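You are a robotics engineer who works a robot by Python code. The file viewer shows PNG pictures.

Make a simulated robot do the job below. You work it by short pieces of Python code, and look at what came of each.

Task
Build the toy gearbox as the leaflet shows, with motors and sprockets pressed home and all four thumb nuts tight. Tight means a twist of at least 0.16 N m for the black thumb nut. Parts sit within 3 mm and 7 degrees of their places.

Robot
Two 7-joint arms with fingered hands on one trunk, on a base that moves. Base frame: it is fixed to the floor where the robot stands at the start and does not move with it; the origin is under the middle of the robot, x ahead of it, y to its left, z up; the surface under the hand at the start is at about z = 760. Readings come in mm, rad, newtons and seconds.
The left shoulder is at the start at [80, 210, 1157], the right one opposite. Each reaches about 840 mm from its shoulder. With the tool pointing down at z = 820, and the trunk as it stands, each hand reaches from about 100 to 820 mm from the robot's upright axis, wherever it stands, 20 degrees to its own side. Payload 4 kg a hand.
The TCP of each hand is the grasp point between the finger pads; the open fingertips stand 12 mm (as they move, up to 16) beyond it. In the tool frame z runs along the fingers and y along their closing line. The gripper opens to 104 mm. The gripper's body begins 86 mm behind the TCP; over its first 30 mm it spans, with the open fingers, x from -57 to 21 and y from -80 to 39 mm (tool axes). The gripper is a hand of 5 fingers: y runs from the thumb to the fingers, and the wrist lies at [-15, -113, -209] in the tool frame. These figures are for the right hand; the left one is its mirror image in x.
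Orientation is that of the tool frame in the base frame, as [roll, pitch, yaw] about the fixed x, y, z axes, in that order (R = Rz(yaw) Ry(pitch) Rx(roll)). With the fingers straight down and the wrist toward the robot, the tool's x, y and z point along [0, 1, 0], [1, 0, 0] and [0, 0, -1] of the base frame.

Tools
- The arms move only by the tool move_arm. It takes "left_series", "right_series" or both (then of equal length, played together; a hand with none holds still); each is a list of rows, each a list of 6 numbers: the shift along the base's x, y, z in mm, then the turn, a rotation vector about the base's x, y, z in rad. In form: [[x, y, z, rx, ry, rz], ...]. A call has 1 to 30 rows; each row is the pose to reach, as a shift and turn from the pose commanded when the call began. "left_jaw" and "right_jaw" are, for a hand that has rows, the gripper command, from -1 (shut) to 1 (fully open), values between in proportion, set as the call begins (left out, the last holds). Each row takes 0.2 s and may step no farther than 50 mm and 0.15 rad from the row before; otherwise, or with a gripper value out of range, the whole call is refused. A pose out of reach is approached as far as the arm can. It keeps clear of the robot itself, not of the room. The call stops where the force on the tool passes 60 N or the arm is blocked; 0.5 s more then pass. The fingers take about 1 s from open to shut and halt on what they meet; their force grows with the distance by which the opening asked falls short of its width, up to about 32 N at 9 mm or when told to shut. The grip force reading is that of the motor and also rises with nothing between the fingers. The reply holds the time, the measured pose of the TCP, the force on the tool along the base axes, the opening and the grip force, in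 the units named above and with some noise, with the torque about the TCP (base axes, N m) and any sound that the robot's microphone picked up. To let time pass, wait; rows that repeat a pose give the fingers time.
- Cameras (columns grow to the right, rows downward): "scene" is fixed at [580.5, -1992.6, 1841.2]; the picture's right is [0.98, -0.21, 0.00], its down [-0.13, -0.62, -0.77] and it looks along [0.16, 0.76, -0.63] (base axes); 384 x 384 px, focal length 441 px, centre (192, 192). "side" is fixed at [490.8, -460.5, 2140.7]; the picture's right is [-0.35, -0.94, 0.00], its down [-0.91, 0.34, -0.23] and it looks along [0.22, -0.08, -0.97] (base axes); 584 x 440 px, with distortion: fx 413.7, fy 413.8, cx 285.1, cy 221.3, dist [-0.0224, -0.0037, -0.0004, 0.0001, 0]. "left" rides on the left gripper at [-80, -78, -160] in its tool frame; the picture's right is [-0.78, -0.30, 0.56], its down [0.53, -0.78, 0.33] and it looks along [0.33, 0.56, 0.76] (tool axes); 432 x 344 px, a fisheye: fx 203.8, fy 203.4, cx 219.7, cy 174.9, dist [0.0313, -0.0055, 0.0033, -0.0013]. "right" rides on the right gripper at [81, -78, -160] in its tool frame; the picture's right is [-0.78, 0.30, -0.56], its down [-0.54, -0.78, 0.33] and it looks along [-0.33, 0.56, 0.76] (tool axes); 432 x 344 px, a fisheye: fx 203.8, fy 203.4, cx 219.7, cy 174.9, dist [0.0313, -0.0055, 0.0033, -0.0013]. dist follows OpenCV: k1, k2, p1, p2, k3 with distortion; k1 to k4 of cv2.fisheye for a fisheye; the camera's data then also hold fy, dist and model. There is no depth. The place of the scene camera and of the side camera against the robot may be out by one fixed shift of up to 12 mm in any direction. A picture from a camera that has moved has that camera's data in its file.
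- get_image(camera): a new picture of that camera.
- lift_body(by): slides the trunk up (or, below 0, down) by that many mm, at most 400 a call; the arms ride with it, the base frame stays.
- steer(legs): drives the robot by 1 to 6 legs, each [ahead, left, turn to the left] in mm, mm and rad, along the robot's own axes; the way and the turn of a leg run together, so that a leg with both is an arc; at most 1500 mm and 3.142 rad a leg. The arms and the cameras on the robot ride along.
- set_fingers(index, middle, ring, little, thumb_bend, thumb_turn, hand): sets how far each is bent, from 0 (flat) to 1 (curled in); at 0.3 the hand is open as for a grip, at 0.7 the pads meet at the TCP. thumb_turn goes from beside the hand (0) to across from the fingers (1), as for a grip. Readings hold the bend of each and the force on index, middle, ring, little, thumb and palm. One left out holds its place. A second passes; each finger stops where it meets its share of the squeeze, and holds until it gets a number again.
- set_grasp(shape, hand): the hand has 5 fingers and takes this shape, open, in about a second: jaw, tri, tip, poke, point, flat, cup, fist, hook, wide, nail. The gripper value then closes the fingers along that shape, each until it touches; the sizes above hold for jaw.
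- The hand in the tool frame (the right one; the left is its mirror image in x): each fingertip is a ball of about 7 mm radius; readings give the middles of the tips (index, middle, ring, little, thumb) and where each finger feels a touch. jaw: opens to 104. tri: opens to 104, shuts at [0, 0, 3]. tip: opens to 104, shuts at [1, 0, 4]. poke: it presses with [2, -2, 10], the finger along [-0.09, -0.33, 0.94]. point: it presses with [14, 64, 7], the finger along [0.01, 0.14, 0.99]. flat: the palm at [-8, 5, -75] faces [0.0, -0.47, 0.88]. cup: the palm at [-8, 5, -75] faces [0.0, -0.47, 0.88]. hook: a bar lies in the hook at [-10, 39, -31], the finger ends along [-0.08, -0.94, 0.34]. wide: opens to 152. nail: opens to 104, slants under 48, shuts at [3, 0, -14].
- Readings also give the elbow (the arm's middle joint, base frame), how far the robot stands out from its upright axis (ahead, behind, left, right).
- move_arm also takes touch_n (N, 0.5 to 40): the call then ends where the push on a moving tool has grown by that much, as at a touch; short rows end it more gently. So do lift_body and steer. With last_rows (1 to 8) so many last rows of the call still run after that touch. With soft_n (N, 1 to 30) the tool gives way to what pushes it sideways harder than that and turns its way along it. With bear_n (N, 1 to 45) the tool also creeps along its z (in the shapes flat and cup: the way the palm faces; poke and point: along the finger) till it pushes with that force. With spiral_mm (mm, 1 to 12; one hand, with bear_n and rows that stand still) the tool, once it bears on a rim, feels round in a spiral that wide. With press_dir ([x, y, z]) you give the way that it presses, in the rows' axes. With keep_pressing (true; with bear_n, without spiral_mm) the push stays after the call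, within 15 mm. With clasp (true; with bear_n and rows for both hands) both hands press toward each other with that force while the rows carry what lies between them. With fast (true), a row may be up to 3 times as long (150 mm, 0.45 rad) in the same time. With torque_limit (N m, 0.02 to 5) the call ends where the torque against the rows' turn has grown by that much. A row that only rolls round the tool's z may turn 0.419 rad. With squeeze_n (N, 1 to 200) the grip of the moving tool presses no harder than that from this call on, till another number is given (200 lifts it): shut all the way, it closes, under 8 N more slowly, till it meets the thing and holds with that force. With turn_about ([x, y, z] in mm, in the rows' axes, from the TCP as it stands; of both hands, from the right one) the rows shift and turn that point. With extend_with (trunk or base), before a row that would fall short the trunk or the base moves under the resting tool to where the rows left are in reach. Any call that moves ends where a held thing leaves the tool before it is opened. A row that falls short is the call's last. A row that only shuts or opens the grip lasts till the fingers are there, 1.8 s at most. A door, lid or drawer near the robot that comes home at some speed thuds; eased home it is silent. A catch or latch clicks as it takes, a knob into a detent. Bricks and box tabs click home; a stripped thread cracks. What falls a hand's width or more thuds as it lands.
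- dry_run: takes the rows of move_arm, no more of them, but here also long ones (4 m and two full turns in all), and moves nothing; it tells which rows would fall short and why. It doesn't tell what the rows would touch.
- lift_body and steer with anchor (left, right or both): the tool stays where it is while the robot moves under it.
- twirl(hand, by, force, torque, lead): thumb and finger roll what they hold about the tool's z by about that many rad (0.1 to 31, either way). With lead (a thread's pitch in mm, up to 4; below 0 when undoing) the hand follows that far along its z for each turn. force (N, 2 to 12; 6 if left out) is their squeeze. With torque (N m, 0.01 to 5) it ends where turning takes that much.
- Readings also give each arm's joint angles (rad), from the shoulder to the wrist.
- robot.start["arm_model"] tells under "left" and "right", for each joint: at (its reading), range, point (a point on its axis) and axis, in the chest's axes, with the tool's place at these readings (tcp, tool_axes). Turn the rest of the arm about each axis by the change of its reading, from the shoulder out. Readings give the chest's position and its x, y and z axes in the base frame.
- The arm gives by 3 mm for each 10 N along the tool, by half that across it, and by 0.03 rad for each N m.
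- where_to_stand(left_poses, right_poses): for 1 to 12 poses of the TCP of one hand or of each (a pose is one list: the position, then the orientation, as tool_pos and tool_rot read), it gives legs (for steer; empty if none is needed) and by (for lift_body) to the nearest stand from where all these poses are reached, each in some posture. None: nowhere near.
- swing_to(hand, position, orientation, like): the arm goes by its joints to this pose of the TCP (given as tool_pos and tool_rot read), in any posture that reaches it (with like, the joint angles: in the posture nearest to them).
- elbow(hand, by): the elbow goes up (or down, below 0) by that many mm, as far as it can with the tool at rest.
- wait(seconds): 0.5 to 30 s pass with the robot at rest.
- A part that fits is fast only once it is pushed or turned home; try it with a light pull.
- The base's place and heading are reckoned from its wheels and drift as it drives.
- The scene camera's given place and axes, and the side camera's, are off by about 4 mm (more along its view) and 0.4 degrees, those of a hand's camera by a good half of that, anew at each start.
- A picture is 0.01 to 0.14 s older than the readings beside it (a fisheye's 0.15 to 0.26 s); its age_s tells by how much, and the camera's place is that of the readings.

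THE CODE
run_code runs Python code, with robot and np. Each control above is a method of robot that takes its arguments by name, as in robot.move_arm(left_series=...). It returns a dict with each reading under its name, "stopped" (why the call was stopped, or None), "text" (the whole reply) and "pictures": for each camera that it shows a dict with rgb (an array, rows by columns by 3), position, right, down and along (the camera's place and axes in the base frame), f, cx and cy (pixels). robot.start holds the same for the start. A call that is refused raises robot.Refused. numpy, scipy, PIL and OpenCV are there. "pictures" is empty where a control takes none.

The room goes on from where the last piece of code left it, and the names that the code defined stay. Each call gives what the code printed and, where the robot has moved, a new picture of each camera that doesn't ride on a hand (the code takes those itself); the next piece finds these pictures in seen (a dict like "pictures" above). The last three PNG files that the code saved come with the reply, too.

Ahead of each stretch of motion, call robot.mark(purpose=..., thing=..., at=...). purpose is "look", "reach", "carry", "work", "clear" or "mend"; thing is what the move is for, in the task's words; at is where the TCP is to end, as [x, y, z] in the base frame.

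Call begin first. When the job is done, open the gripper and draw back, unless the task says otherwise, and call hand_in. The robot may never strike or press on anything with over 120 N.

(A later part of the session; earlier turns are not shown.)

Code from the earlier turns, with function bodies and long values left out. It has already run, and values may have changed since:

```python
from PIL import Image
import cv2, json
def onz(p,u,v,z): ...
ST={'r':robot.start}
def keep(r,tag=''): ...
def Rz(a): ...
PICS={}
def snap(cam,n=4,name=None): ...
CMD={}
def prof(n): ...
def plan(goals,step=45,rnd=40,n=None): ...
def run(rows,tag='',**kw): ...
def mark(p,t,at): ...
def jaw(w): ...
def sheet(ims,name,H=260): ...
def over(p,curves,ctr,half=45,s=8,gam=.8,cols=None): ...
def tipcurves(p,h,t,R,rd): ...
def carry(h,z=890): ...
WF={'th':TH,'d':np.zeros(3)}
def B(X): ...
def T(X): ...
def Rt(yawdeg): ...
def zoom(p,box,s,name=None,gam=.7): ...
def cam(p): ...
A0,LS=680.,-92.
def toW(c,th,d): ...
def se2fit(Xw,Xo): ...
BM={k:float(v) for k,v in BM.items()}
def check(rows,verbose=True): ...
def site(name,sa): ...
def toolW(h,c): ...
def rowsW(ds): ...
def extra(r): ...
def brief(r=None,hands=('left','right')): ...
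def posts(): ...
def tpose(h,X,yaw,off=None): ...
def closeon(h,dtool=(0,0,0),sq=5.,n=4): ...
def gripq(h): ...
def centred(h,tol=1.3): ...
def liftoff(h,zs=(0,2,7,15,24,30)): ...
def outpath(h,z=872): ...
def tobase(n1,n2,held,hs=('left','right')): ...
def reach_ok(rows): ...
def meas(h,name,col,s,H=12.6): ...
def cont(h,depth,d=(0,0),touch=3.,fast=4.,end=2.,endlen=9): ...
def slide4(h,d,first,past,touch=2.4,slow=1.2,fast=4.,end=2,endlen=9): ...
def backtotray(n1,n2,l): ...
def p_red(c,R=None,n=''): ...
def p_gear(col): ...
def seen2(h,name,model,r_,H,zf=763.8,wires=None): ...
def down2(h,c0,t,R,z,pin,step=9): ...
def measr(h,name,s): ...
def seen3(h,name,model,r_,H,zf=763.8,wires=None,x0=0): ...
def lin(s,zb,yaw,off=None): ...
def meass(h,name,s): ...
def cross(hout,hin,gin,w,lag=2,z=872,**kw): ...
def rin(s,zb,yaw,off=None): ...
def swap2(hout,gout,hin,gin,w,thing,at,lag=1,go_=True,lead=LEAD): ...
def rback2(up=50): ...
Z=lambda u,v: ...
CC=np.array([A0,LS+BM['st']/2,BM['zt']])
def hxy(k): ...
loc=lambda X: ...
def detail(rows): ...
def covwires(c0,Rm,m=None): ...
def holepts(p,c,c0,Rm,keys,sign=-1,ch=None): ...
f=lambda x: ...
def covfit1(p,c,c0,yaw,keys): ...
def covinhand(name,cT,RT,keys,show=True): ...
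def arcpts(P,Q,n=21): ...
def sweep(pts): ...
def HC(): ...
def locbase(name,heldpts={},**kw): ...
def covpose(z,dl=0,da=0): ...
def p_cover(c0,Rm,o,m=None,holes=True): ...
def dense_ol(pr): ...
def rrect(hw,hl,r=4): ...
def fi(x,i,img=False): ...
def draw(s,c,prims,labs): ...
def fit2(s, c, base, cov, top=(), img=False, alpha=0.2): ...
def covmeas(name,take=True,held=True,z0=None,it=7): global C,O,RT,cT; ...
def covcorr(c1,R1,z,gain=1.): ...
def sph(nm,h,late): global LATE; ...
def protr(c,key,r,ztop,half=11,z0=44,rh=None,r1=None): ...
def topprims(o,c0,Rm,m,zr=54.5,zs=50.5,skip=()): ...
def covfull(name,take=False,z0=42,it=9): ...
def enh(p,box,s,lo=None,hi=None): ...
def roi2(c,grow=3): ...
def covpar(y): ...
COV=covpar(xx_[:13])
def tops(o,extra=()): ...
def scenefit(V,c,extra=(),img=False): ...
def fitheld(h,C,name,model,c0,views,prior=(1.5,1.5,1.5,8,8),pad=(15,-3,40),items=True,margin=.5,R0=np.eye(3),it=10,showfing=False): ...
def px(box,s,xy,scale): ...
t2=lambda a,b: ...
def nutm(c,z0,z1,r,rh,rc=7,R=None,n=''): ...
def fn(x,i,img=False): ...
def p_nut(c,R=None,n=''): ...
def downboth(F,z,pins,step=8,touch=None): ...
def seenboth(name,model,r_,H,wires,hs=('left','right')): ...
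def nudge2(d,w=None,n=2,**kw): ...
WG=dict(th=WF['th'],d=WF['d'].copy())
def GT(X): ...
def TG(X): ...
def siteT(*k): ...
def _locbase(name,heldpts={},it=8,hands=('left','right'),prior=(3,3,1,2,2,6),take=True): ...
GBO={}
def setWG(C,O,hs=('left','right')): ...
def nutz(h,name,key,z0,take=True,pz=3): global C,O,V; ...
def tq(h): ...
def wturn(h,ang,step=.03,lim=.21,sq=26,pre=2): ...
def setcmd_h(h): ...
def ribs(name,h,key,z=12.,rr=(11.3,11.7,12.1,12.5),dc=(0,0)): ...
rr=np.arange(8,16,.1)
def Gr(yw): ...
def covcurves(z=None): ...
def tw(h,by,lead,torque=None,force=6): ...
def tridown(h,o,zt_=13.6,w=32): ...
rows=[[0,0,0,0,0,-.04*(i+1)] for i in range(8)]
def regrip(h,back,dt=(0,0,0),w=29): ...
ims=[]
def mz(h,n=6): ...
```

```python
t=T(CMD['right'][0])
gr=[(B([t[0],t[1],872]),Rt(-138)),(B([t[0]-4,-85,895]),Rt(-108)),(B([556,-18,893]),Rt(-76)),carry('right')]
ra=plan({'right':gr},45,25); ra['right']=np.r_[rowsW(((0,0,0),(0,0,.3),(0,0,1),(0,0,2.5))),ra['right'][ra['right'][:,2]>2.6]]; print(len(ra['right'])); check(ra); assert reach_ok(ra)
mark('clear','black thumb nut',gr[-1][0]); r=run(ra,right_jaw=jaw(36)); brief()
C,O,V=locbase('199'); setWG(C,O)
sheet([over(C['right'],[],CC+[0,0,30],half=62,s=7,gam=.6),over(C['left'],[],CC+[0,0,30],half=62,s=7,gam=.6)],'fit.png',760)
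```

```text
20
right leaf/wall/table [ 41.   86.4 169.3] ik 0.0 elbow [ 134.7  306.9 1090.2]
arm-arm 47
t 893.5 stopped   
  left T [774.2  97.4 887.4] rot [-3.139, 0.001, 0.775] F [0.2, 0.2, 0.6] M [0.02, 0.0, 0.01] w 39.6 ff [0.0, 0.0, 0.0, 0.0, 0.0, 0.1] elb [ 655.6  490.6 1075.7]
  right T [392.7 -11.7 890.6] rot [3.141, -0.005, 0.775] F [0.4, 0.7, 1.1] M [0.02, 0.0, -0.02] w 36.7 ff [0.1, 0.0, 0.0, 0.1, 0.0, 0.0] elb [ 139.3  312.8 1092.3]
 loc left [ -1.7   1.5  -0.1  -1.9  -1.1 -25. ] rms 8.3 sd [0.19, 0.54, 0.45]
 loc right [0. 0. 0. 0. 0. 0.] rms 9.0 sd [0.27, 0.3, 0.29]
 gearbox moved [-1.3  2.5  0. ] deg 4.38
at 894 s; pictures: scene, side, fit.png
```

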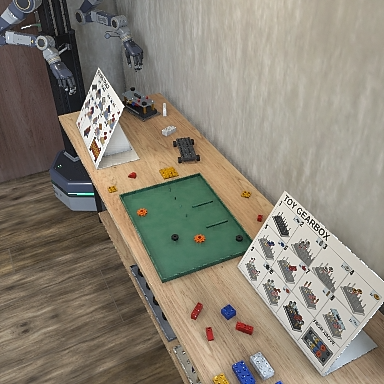

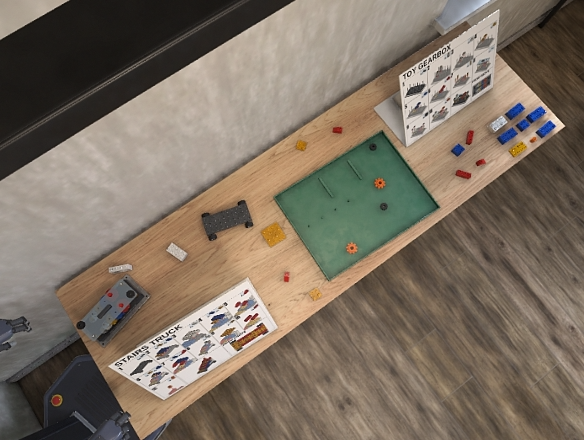

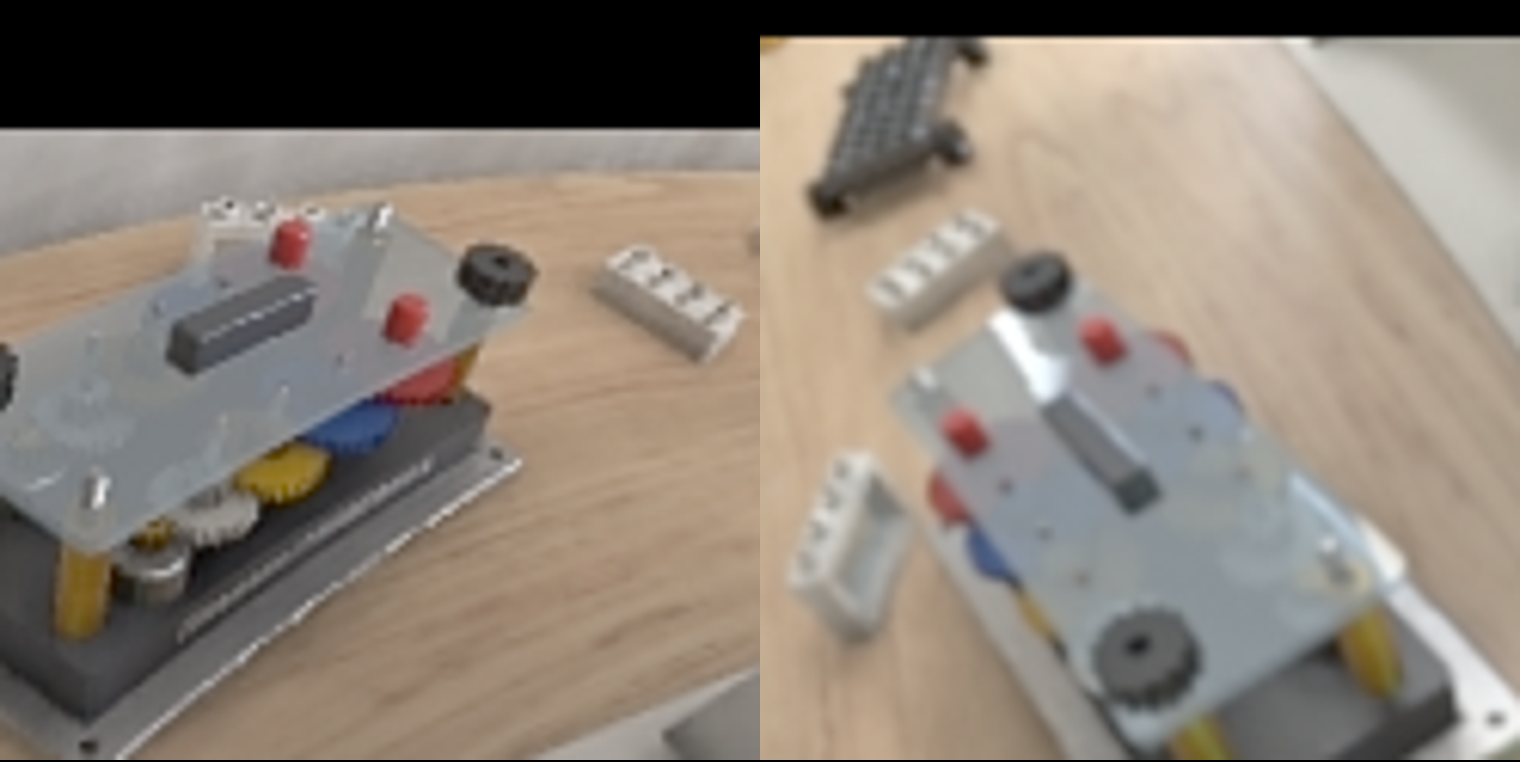

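```python
PL=PICS['l199']; PR=PICS['r199']; cl=toW(cam(PL),WF['th'],WF['d']); cr=toW(cam(PR),WF['th'],WF['d'])
sheet([zoom(PR,(20,0,200,130),5),zoom(PL,(230,0,390,170),4)],'fit.png',650)
for nm,c in(('r',cr),('l',cl)):
    I=np.asarray(c['rgb']); m=(I.max(2)<62).astype(np.uint8); n,lab,st,ce=cv2.connectedComponentsWithStats(m)
    print(nm,[(ce[i].round(1).tolist(),st[i,4],onz(c,*ce[i],841).round(0).tolist()) for i in range(1,n) if 25<st[i,4]<400 and ce[i][1]<150])
```

```text
r [([151.2, 23.7], np.int32(96), [694.0, -221.0, 841.0]), ([109.1, 31.7], np.int32(190), [696.0, -125.0, 841.0]), ([65.2, 40.6], np.int32(187), [706.0, -49.0, 841.0]), ([198.7, 121.9], np.int32(356), [475.0, -128.0, 841.0]), ([313.0, 132.9], np.int32(70), [273.0, -430.0, 841.0]), ([163.8, 135.5], np.int32(37), [490.0, -66.0, 841.0]), ([116.9, 139.3], np.int32(57), [520.0, -15.0, 841.0])]
l [([232.5, 15.0], np.int32(349), [721.0, -407.0, 841.0]), ([256.1, 40.2], np.int32(81), [695.0, -219.0, 841.0]), ([271.0, 73.4], np.int32(42), [695.0, -105.0, 841.0]), ([378.8, 94.9], np.int32(37), [579.0, 5.0, 841.0])]
at 894 s; pictures: fit.png
```

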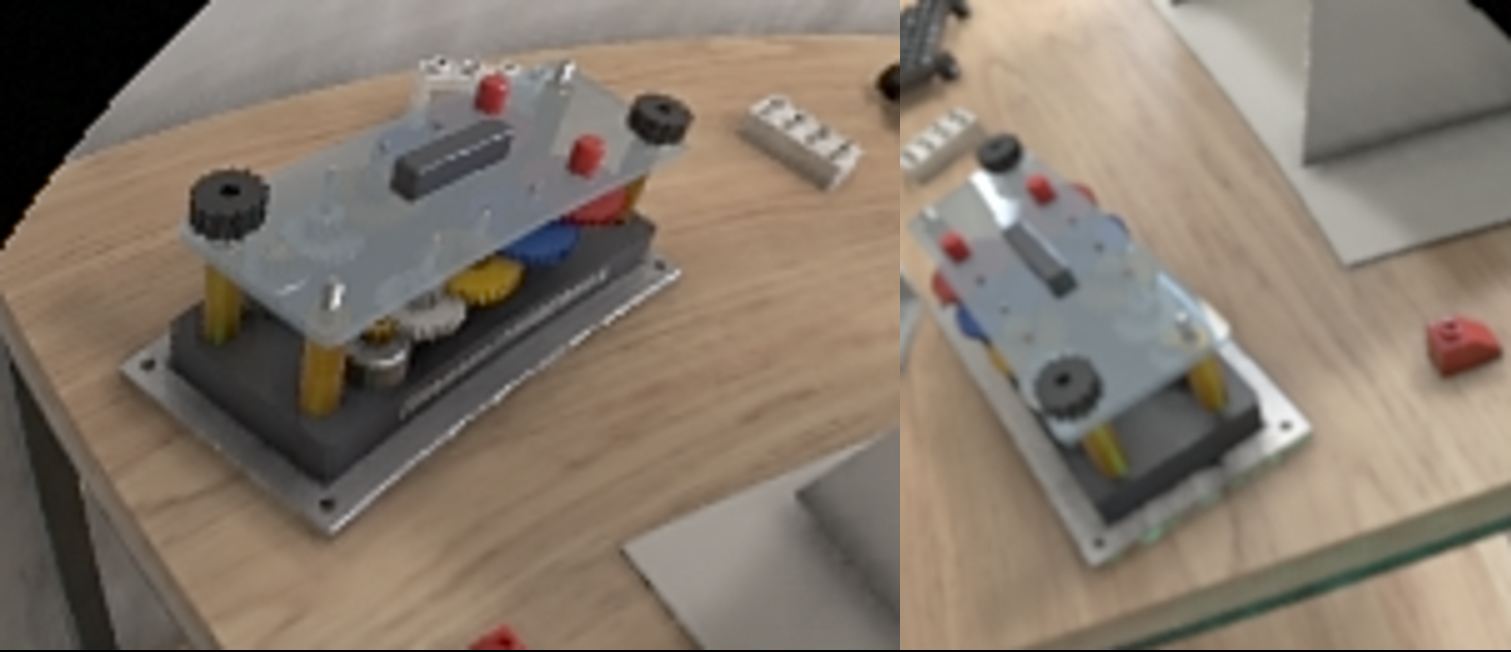

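```python
A_=[site('stud0',1)[:2],site('stud1',-1)[:2]]; Bq=[B([706,-49,0]),B([694.5,-220,0])]
th,d=se2fit(np.array(A_),Bq); WG.update(th=th,d=d); print(GT(CC)-CC,np.degrees(th-WF['th']))
for i in range(2): C,O,V=locbase('199',take=False,prior=(4,4,1,2,2,25),it=10); setWG(C,O)
print({k:siteT(*k)[:2].round(1).tolist() for k in(('stud0',1),('stud0',-1),('stud1',1),('stud1',-1),('red',1),('red',-1))})
print('flange corners',[GT([A0+sa*BM['fw'],LS+l,761])[:2].round().tolist() for sa in(1,-1) for l in(BM['f1'],BM['f0'])])
sheet([im for h in('left','right') for im in(V[h].I,scenefit(V[h],C[h],img=True))],'fit.png',480)
S0=PICS['s181']; S1=snap('side',6,'s199'); sheet([zoom(S0,(60,220,220,380),5),zoom(S1,(60,220,220,380),5)],'fit2.png',720)
```

```text
[20.3 41.   0. ] 12.776744121932499
 loc left [ 0.2  2.4  1.2  3.1 -1.8 -3.6] rms 6.2 sd [0.08, 0.18, 0.23]
 loc right [ 0.4  1.3 -0.5 -0.9 -3.5 -6.4] rms 7.1 sd [0.11, 0.12, 0.13]
 gearbox moved [20.5 39.2  0. ] deg 13.06
 loc left [-0.1 -0.   0.6  1.  -2.1  3.8] rms 6.2 sd [0.09, 0.21, 0.23]
 loc right [-0.2 -0.   0.   0.7  0.   0.4] rms 7.1 sd [0.12, 0.12, 0.12]
 gearbox moved [20.6 39.2  0. ] deg 12.94
{('stud0', 1): [706.2, -49.3], ('stud0', -1): [657.6, -60.5], ('stud1', 1): [743.6, -212.1], ('stud1', -1): [695.0, -223.3], ('red', 1): [733.6, -168.4], ('red', -1): [684.9, -179.6]}
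flange corners [[730.0, -19.0], [779.0, -231.0], [623.0, -44.0], [672.0, -256.0]]
at 894 s; pictures: fit.png, fit2.png
```

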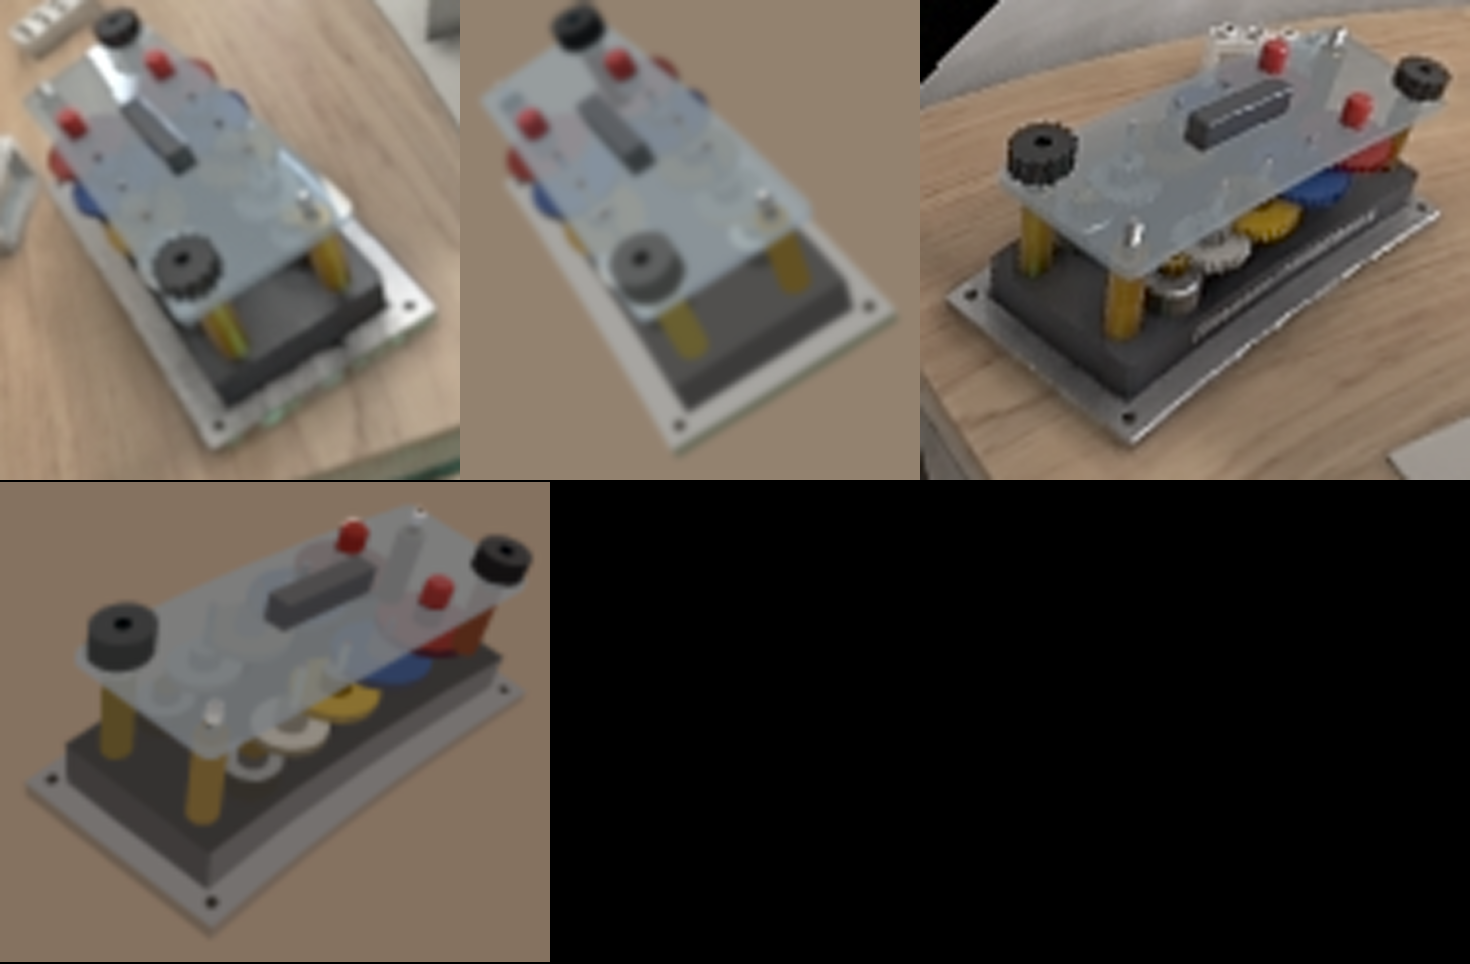

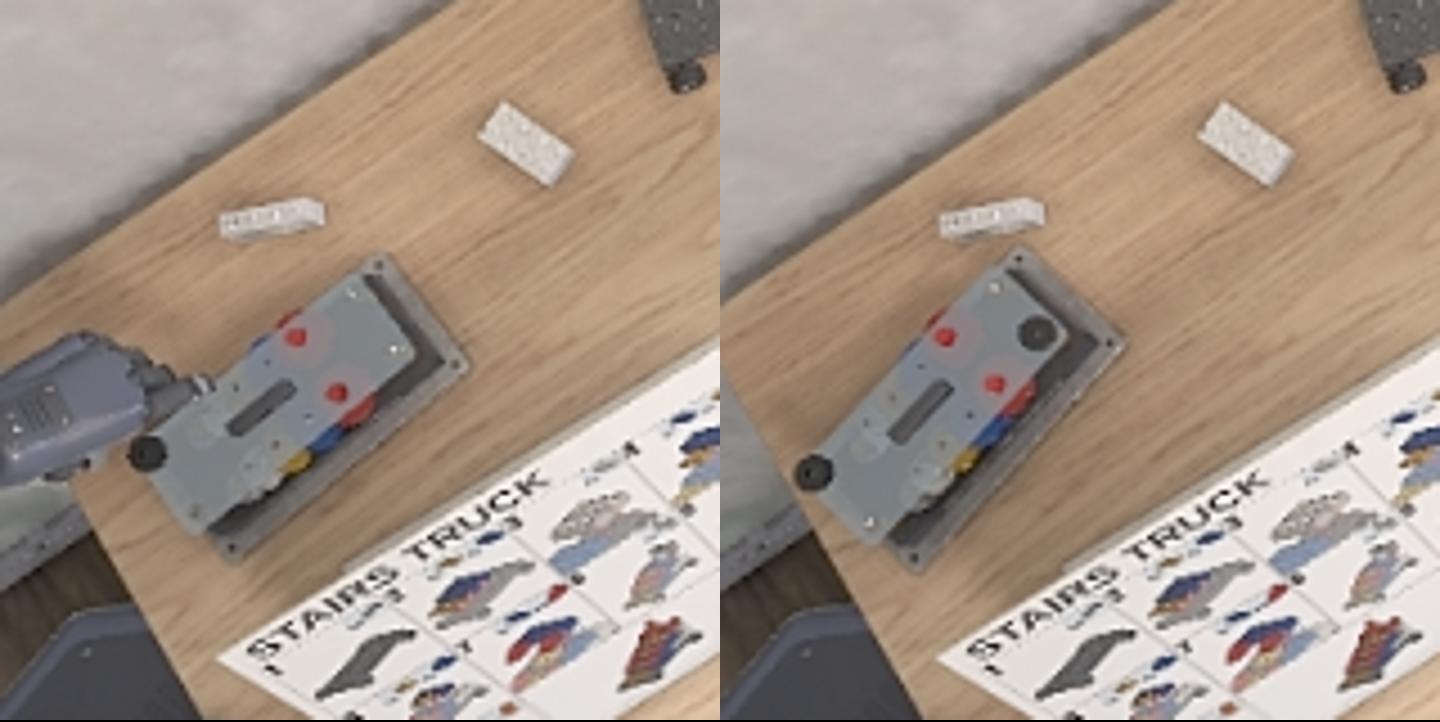

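```python
rw=ra['right']; print(np.c_[rw[:,:3]@Rz(WF['th']),np.degrees(rw[:,3:])].round(1)); print(r['text'][-300:])
```

```text
[[   0.     0.     0.     0.     0.     0. ]
 [   0.     0.     0.3    0.     0.     0. ]
 [   0.     0.     1.     0.     0.     0. ]
 [   0.     0.     2.5    0.     0.     0. ]
 [  -0.     0.1    9.6   -0.    -0.     2.3]
 [  -0.2    8.7   26.3   -0.    -0.     7.3]
 [  -1.1   46.9   33.1   -0.1   -0.    14.4]
 [  -2.    87.5   38.5   -0.    -0.    21.4]
 [  -3.   128.1   43.9   -0.    -0.1   28.4]
 [  -5.4  166.7   48.9   -0.    -0.1   35.5]
 [ -23.   186.1   49.5   -0.    -0.1   42.5]
 [ -44.2  200.9   49.1   -0.    -0.1   49.6]
 [ -65.4  215.6   48.6   -0.    -0.1   56.6]
 [ -86.7  230.3   48.2   -0.    -0.1   63.6]
 [-115.4  240.2   47.6   -0.    -0.1   68.3]
 [-156.8  242.    46.9   -0.    -0.1   68.9]
 [-198.5  243.4   46.1   -0.    -0.1   69.4]
 [-234.7  244.7   45.5   -0.    -0.1   69.9]
 [-257.   245.5   45.1   -0.    -0.1   70.1]
 [-265.3  245.8   44.9   -0.    -0.1   70.2]]
 z of: [1.396, -2.443]
trunk travel left (down, up): [-660.0, 180.0]
robot x, y, heading: [126.3, 531.5, -0.787]
stands out: [341.0, 270.0, 278.0, 416.0]
chest position: [125.5, 525.3, 1284.7]
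chest axes: [[0.7048, -0.7094, -0.0002], [0.7094, 0.7048, 0.0003], [-0.0001, -0.0004, 1.0]]
stops so far: 1
at 894 s; pictures: none, as the robot has not moved
```

```python
hc=np.array([COV[0][0],COV[0][1]+(COV[2]['h0']+COV[2]['h1'])/2,0]); print(hc); X=GT(hc); yw=-90+np.degrees(GBO['th']); print(X,yw)
mark('mend','gearbox',B([X[0],X[1],845]))
r=keep(robot.set_grasp(shape='tip',hand='left'))
G=[(B([745,0,892]),Rt(yw)),tpose('left',[X[0]+3,X[1]+14,880],yw,(-.3,-.8,0)),tpose('left',[X[0],X[1],866],yw,(-.3,-.8,0))]
rows=plan({'left':G},42,25); check(rows); assert reach_ok(rows)
r=run(rows,left_jaw=jaw(60)); brief(hands=('left',)); gripq('left')
C,O,V=locbase('200'); tt,R=toolW('left',C['left']); o=R.T@(hc+[0,0,832.4]-tt); print('handle in tool',o,'axis',R[:,1])
sheet([over(C['left'],covcurves()+tipcurves(C['left'],'left',tt,R,ST['r']),hc+[0,0,845],half=70,s=6,gam=.6)],'fit.png',700)
```

```text
[ 680.  -169.5    0. ]
[ 699.3 -130.4    0. ] -77.05838489135917
left leaf/wall/table [ 67.   43.8 169.5] ik 0.0 elbow [737.6 265.7 985.6]
arm-arm 148
t 898.1 stopped   
  left T [ 699.6 -132.3  867. ] rot [3.141, 0.002, 0.728] F [-0.1, -0.2, 0.3] M [-0.01, 0.0, 0.02] w 59.5 ff [0.0, 0.0, 0.1, 0.0, 0.0, 0.0] elb [741.5 266.4 983.6]
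  left w 59.5 F 0.0 0.0 tips [ 0.7 37.8  3.9] [ -0.7 -37.9   3.8] mid [ 0.  -0.1  3.8] touch None None
 loc left [  0.3  -0.8  -0.9   2.9 -10.1   0.4] rms 4.4 sd [0.06, 0.09, 0.15]
 loc right [0.  0.5 0.1 1.4 2.3 3.1] rms 7.1 sd [0.11, 0.13, 0.14]
handle in tool [ 0.1 -2.  33.2] axis [-0. -1. -0.]
at 898 s; pictures: scene, side, fit.png
```

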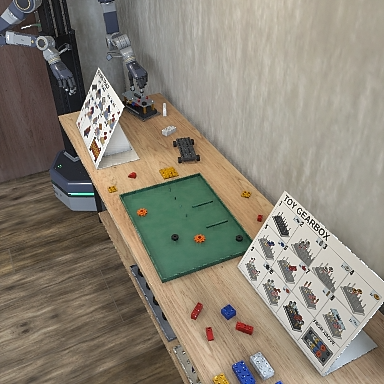

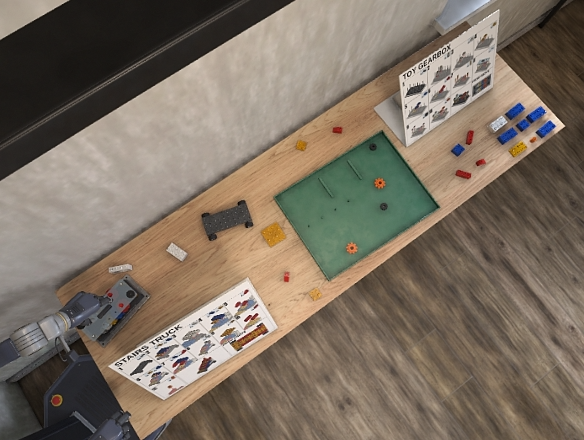

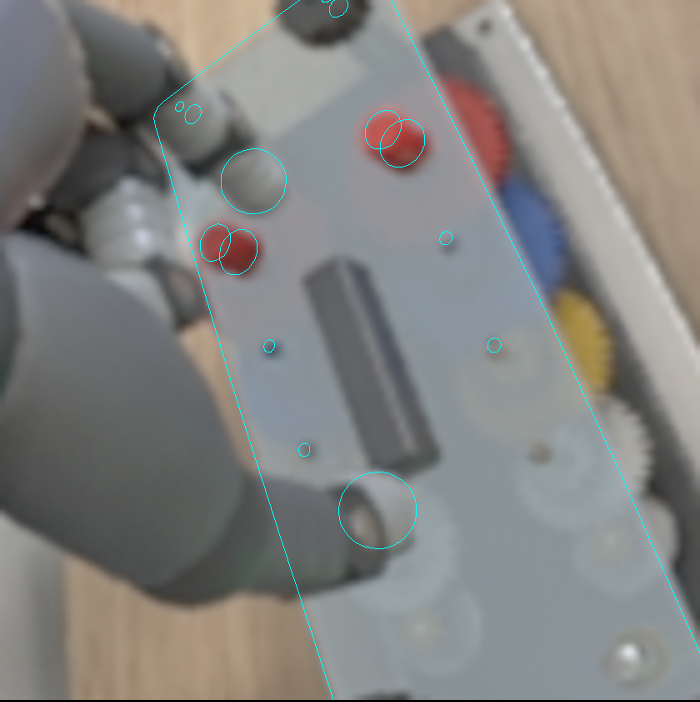

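```python
d=CMD['left'][1]@np.array([o[0],o[1]+.6,0]); D=T(ST['r']['left_tool_pos'])[2]-845.0
r=run({'left':[np.r_[d[:2]*min(1,2*k),-D*k,0,0,0] for k in prof(6)]},touch_n=3); brief(hands=('left',)); gripq('left')
assert not r['stopped']
r=closeon('left',sq=16,n=4); gripq('left'); tq('left')
```

```text
t 899.7 stopped   
  left T [ 699.7 -130.2  845.9] rot [3.141, 0.002, 0.728] F [-0.4, 0.2, -0.3] M [0.0, -0.02, 0.0] w 59.5 ff [0.1, 0.0, 0.1, 0.0, 0.0, 0.0] elb [737.1 271.7 984.9]
  left w 59.5 F 0.1 0.0 tips [ 0.7 37.8  3.9] [ -0.7 -37.9   3.8] mid [ 0.  -0.1  3.8] touch None None
t 901.4 stopped   
  left T [ 701.4 -131.7  849.6] rot [3.129, 0.003, 0.735] F [1.8, -2.1, 5.2] M [0.09, 0.1, -0.06] w 39.8 ff [2.2, 0.1, 0.0, 0.0, 2.0, 0.0] elb [740.6 272.  985.9]
  left w 39.8 F 2.2 2.0 tips [ 1.1 25.5  4.2] [ -0.4 -31.2   2.8] mid [ 0.4 -2.8  3.5] touch [-0.2, 23.7, 3.6] [-0.6, -27.0, 3.0]
  F tool [ 0.6  0.5 -3.6] M tool [0.134, -0.015, 0.059] ff [2.2, 0.1, 0.0, 0.0, 2.0, 0.0] 
  tips [[1.1, 25.5, 4.2], [8.6, -3.1, -46.9], [-0.4, -31.2, 2.8]] 
  touch [[-0.2, 23.7, 3.6], None, [-0.6, -27.0, 3.0]]
at 901 s; pictures: scene, side
```

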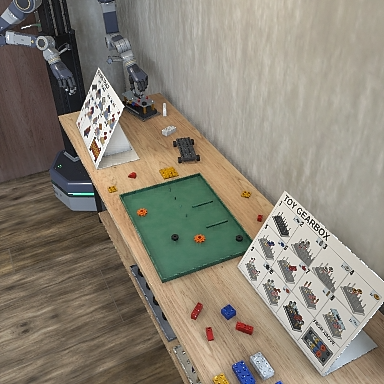

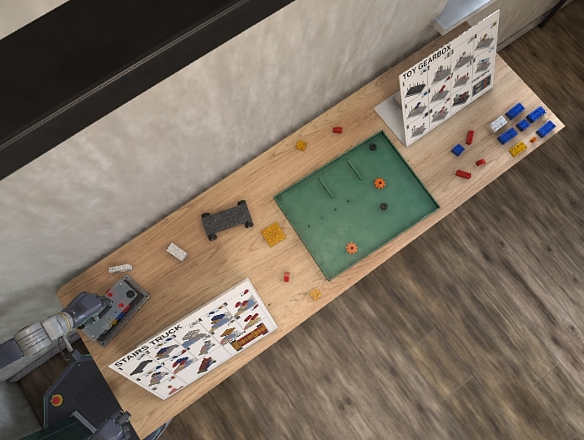

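```python
r=run({'left':[[0,0,0,0,0,0],[0,0,0,0,0,0],[0,0,-1,0,0,0],[0,0,-2,0,0,0],[0,0,-2.5,0,0,0]]},left_jaw=jaw(54)); brief(hands=('left',)); gripq('left')
C,O,V=locbase('201'); tt,R=toolW('left',C['left']); o=R.T@(hc+[0,0,832.4]-tt); print('handle in tool',o)
sheet([over(C['left'],covcurves()+tipcurves(C['left'],'left',tt,R,ST['r']),hc+[0,0,845],half=56,s=6,gam=.6),over(C['right'],[],hc+[0,0,845],half=28,s=12,gam=.6)],'fit.png',672)
```

```text
t 904.1 stopped   
  left T [ 699.9 -128.8  845.3] rot [3.139, -0.007, 0.733] F [-0.9, 0.5, 4.0] M [-0.17, -0.14, 0.0] w 54.4 ff [0.1, 0.0, 0.1, 0.1, 0.0, 0.0] elb [740.1 273.6 985.5]
  left w 54.4 F 0.1 0.0 tips [ 0.  34.1  4.1] [ -0.3 -35.1   2.8] mid [-0.1 -0.5  3.4] touch None None
 loc left [ 0.3 -0.8 -0.4  0.1  1.9  2.5] rms 4.6 sd [0.06, 0.07, 0.16]
 loc right [ 0.6  0.  -0.7  1.6  1.6  3.2] rms 6.7 sd [0.12, 0.13, 0.16]
handle in tool [-1.3  0.2 11.1]
at 904 s; pictures: scene, side, fit.png
```

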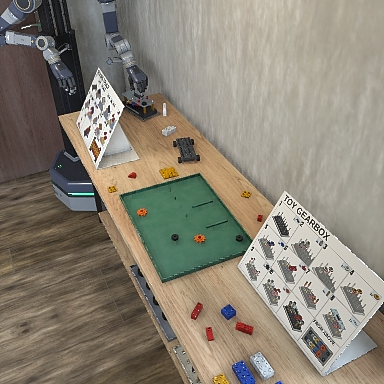

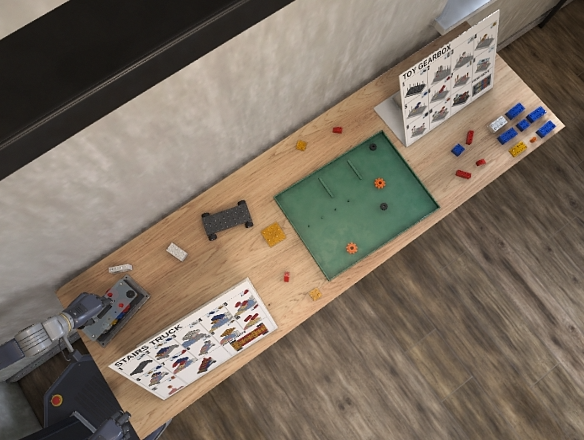

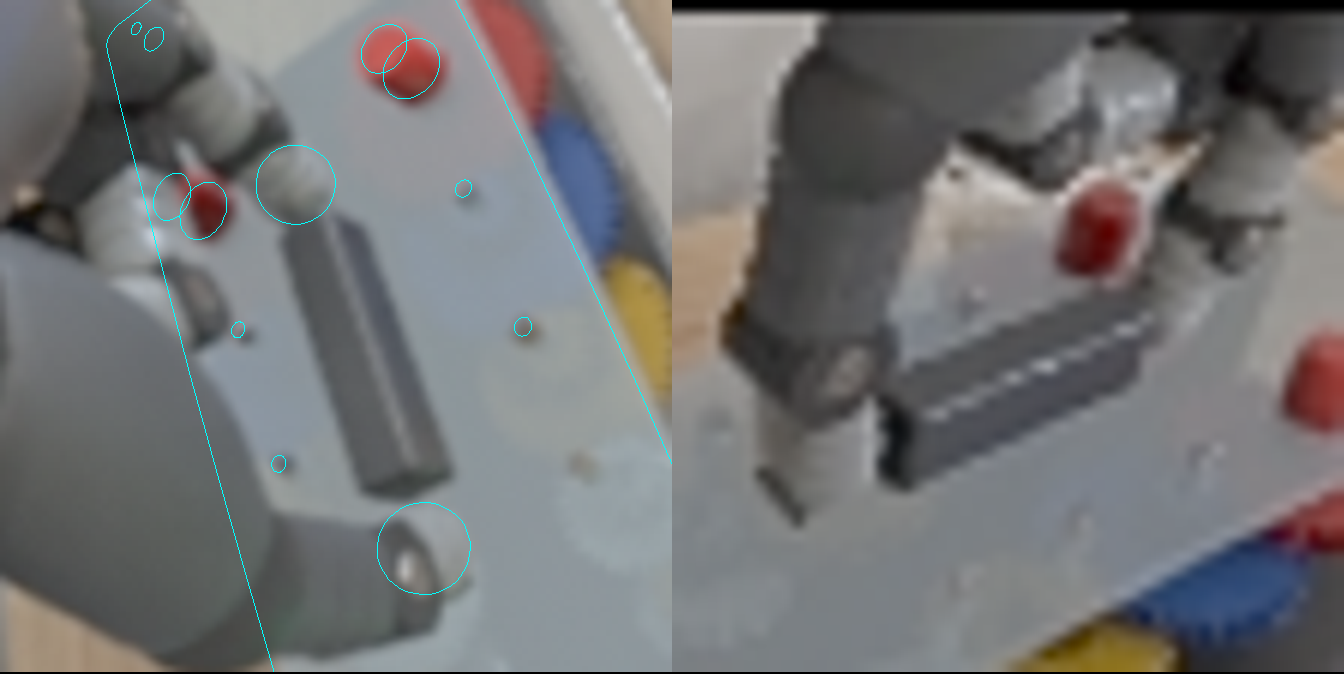

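```python
r=closeon('left',(-.8,.5,-.7),sq=7.5,n=5); gripq('left'); tq('left')
sheet([zoom(snap('left',4,'l202'),(180,150,290,260),6),zoom(snap('right',4,'r202'),(85,0,150,65),10)],'fit.png',650)
```

```text
t 905.6 stopped   
  left T [ 700.8 -132.9  846.6] rot [3.133, -0.005, 0.734] F [3.2, -1.1, 10.4] M [-0.22, -0.17, 0.07] w 40.0 ff [0.0, 0.0, 0.0, 0.0, 0.1, 0.1] elb [740.9 270.1 986.1]
  left w 40.0 F 0.0 0.1 tips [ 0.1 24.6  3.2] [  1.1 -31.1   3.3] mid [ 0.6 -3.2  3.2] touch None None
  F tool [ 1.   1.3 -5.6] M tool [-0.277, -0.021, -0.072] ff [0.0, 0.0, 0.0, 0.0, 0.1, 0.1] 
  tips [[0.1, 24.6, 3.2], [7.6, -3.5, -47.1], [1.1, -31.1, 3.3]] 
  touch [None, None, None]
at 906 s; pictures: scene, side, fit.png
```

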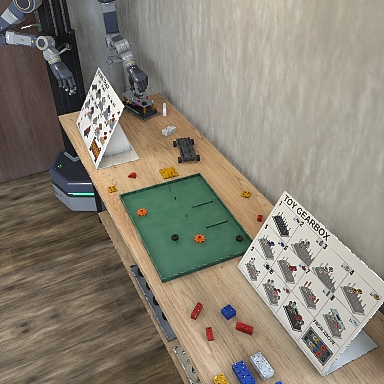

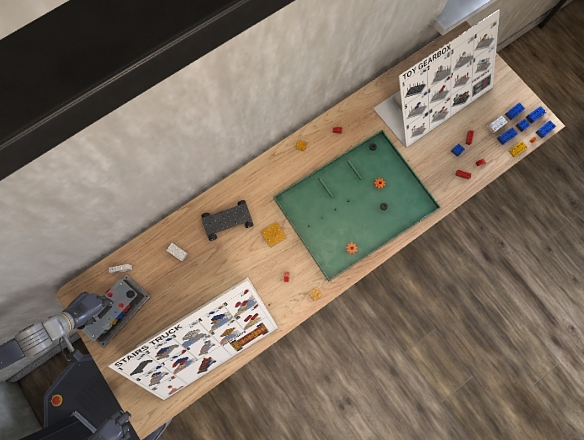

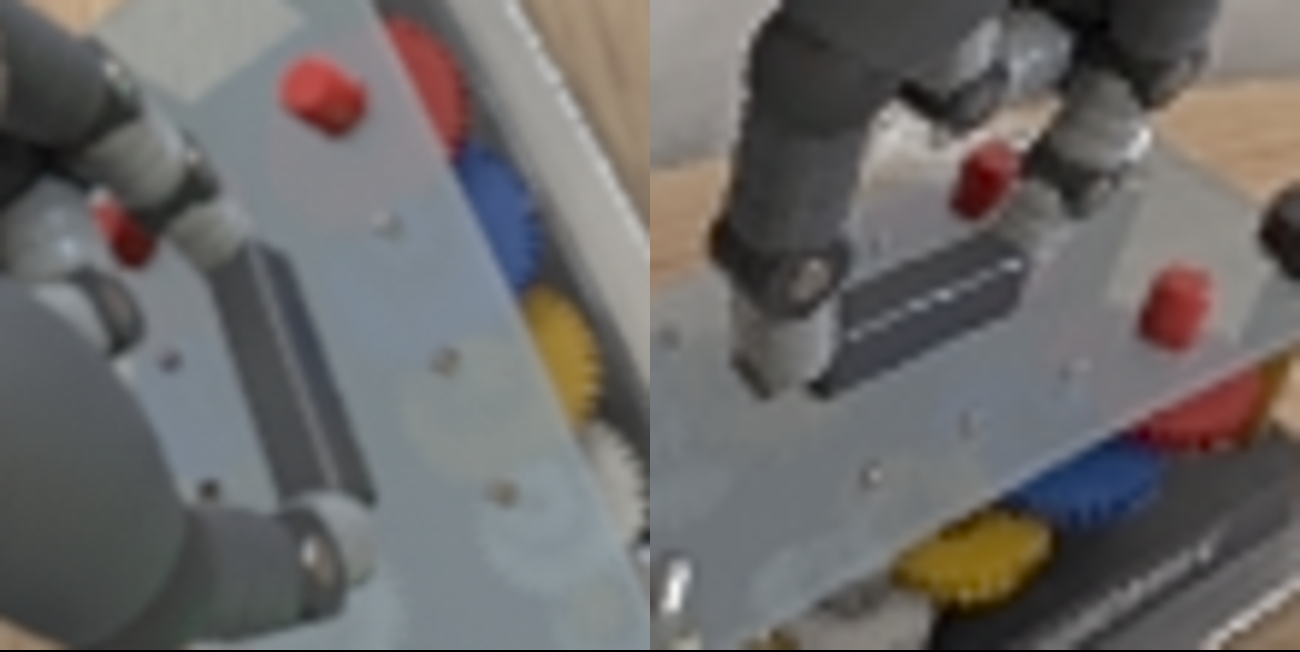

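```python
for i in range(4):
    r=keep(robot.wait(seconds=.5),'wait'); print(T(r['left_tool_pos']),r['left_force'],r['left_mean force'],r['left_wrist_torque'],r['left_gripper_width'],r['left_grip_force'],r['left_finger forces'],r.get('left_touch'),r.get('heard'))
ps=[robot.get_image(camera='right')['pictures']['right'] for i in range(6)]
sheet([zoom(p,(45,5,165,110),4) for p in ps],'fit.png',420)
A=np.array([p['rgb'][5:110,45:165].astype(float).mean(2) for p in ps]); Image.fromarray(cv2.resize((A.std(0)*15).clip(0,255).astype(np.uint8),None,fx=5,fy=5)).save('fit2.png')
```

```text
[ 699.9 -133.2  855.5] [4.4, -2.2, 13.5] [1.75, -0.84, 13.12] [0.31, 0.3, -0.05] 35.7 7.5 [2.9, 0.0, 0.0, 0.0, 2.1, 0.0] [[3.9, 21.7, 10.6], None, None, None, [4.7, -29.3, 10.4]] None
[ 703.2 -133.3  855.4] [4.8, 5.6, 30.0] [4.98, 2.3, 22.77] [-0.13, -0.27, 0.21] 31.1 7.5 [0.0, 0.1, 0.1, 0.1, 0.1, 0.0] None None
[ 698.7 -130.6  855.6] [0.1, 1.4, 15.4] [3.67, 2.91, 23.23] [0.23, 0.17, -0.04] 26.6 7.3 [0.5, 0.0, 0.1, 0.0, 1.1, 0.0] [[-5.0, 8.3, 8.8], None, None, None, [-4.2, -19.1, 9.5]] None
[ 699.9 -131.4  856.3] [-0.7, 6.8, 31.3] [-0.45, 3.54, 22.58] [0.08, 0.29, 0.09] 19.0 7.3 [0.0, 0.0, 0.0, 0.0, 0.1, 0.0] None None
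at 908 s; pictures: scene, side, fit.png, fit2.png
```

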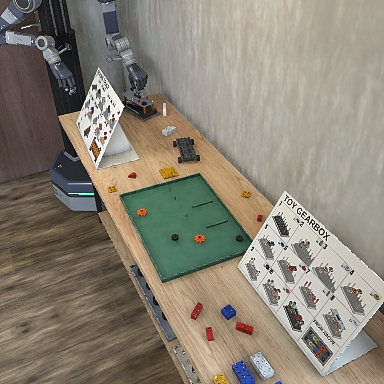

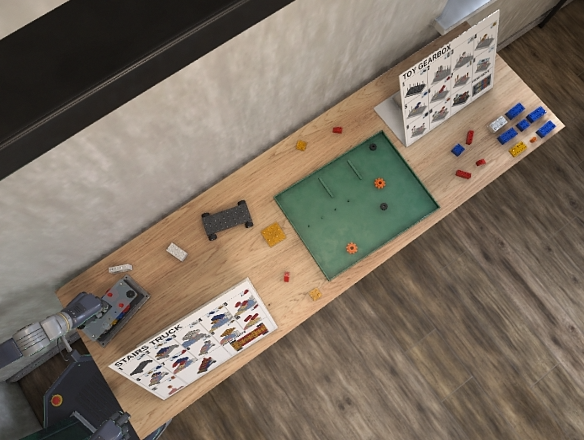

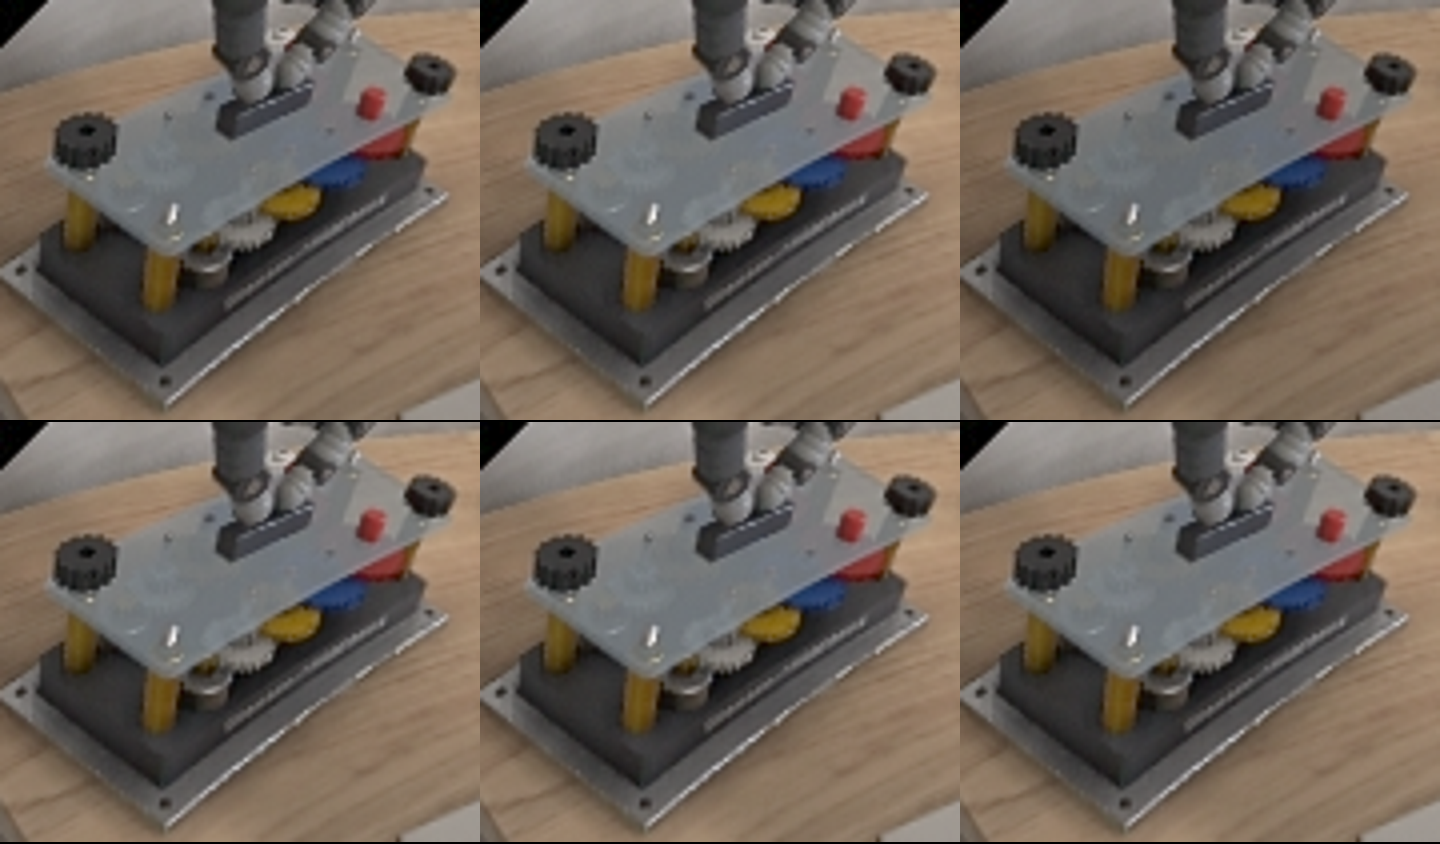

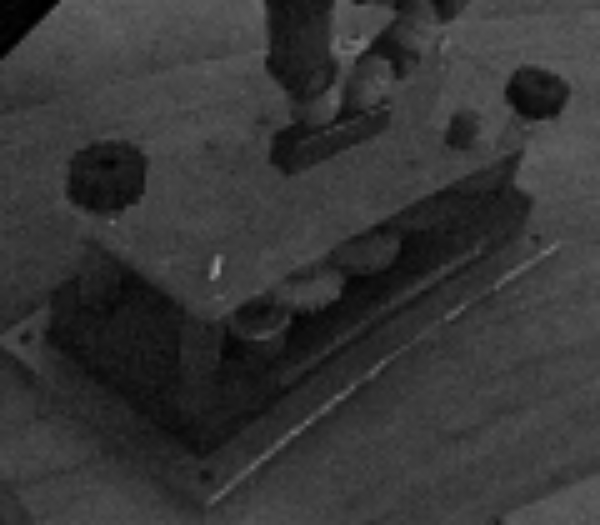

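```python
print(T(CMD['left'][0]))
mark('mend','gearbox',B([700,-131,872]))
r=run({'left':[[0,0,z,0,0,0] for z in(4,8,11,14,19,25,28)]}); brief(hands=('left',)); gripq('left'); extra(r)
C,O,V=locbase('203'); setWG(C,O)
sheet([zoom(PICS['r203'],(45,5,165,110),7),over(C['left'],[],hc+[0,0,835],half=75,s=5,gam=.6)],'fit.png',735)
```

```text
[ 698.8 -130.4  842.2]
t 909.0 stopped stopped in row 5 (left hand): the held thing left the tool; the comman  
  left T [ 698.2 -131.1  857.8] rot [3.141, 0.003, 0.731] F [1.9, -1.8, 3.8] M [0.13, 0.06, 0.0] w 0.1 ff [0.1, 0.0, 0.0, 0.0, 0.0, 0.0] elb [740.3 265.9 984.1]
  left w 0.1 F 0.1 0.0 tips [-1.6  4.4  4. ] [-0.1 -8.1  2.4] mid [-0.9 -1.8  3.2] touch None None
['stops so far: 1', 'stopped in row 5 (left hand): the held thing left the tool; the commanded pose is now the measured one']
 loc left [-0.4  0.8  1.9  5.7 10.7 -0.6] rms 4.3 sd [0.05, 0.08, 0.14]
 loc right [ 0.1  0.3  0.1 -0.7  0.5 -1.3] rms 6.9 sd [0.1, 0.14, 0.12]
 gearbox moved [20.9 38.7  0. ] deg 13.0
at 909 s; pictures: scene, side, fit.png
```

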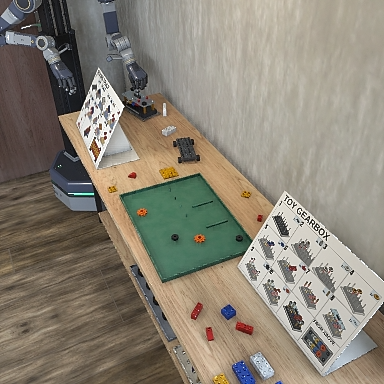

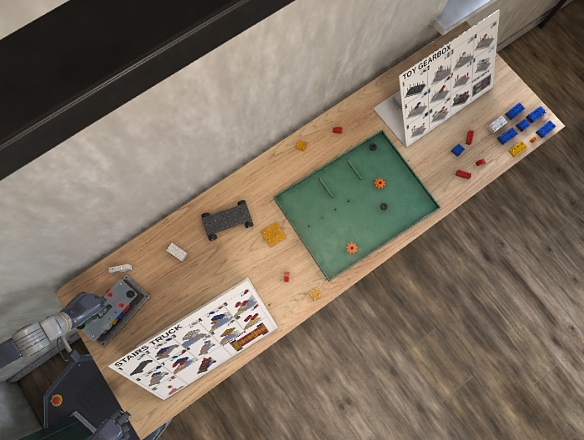

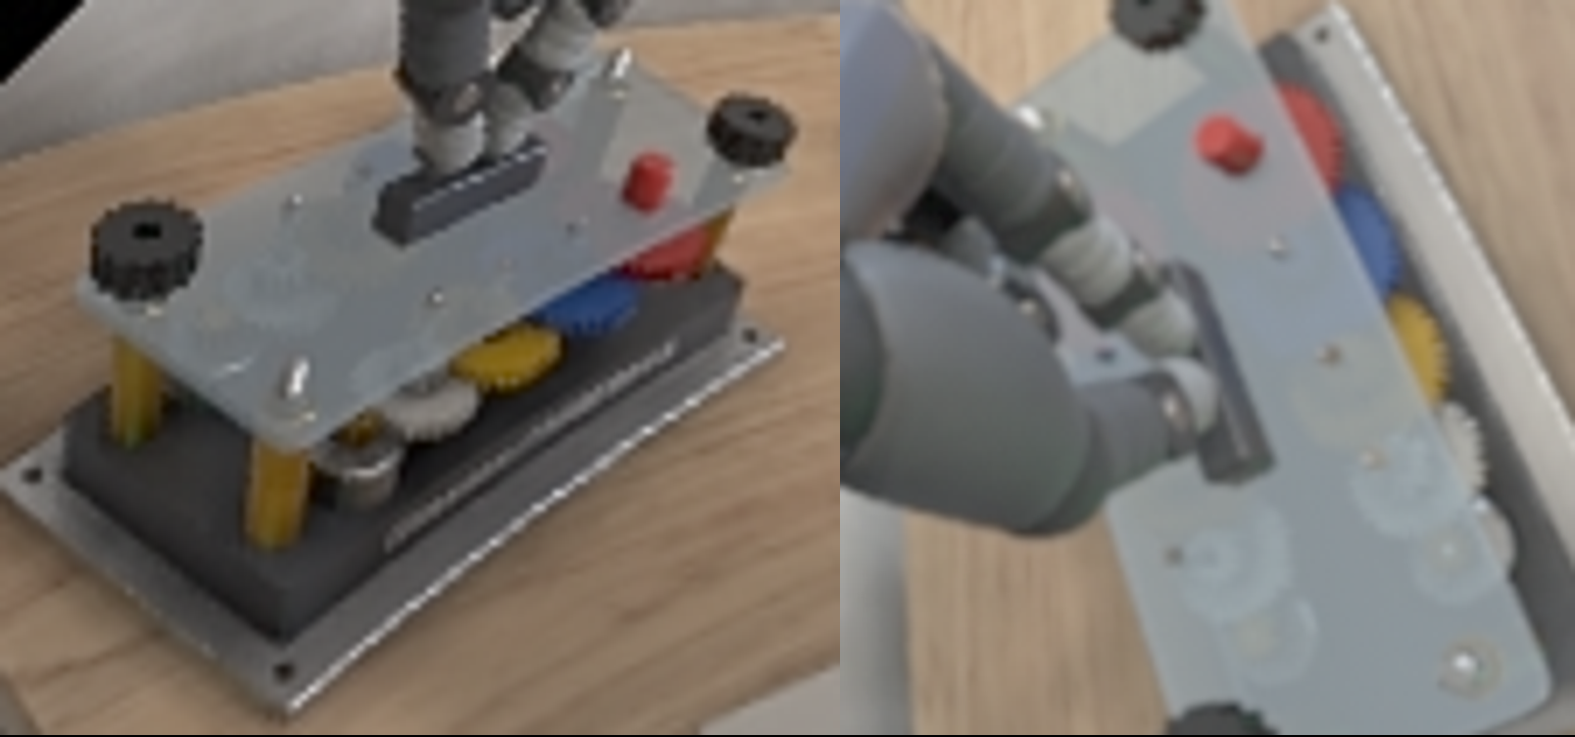

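```python
r=run({'left':[[0,0,z,0,0,0] for z in(4,10,14)]}); brief(hands=('left',))
snap('right',16,'r204'); snap('left',16,'l204')
sheet([zoom(PICS[n],(50,25,110,85),9,gam=.6) for n in('r199','r201','r204')],'fit.png',500)
sheet([zoom(PICS[n],(112,5,165,58),10,gam=.6) for n in('r199','r201','r204')],'fit2.png',500)
```

```text
t 910.1 stopped   
  left T [ 699.8 -131.2  870.7] rot [-3.14, 0.002, 0.731] F [-0.2, -0.5, -0.8] M [-0.01, 0.01, 0.01] w 0.1 ff [0.1, 0.1, 0.0, 0.1, 0.0, 0.0] elb [739.3 263.  985.4]
at 910 s; pictures: scene, side, fit.png, fit2.png
```

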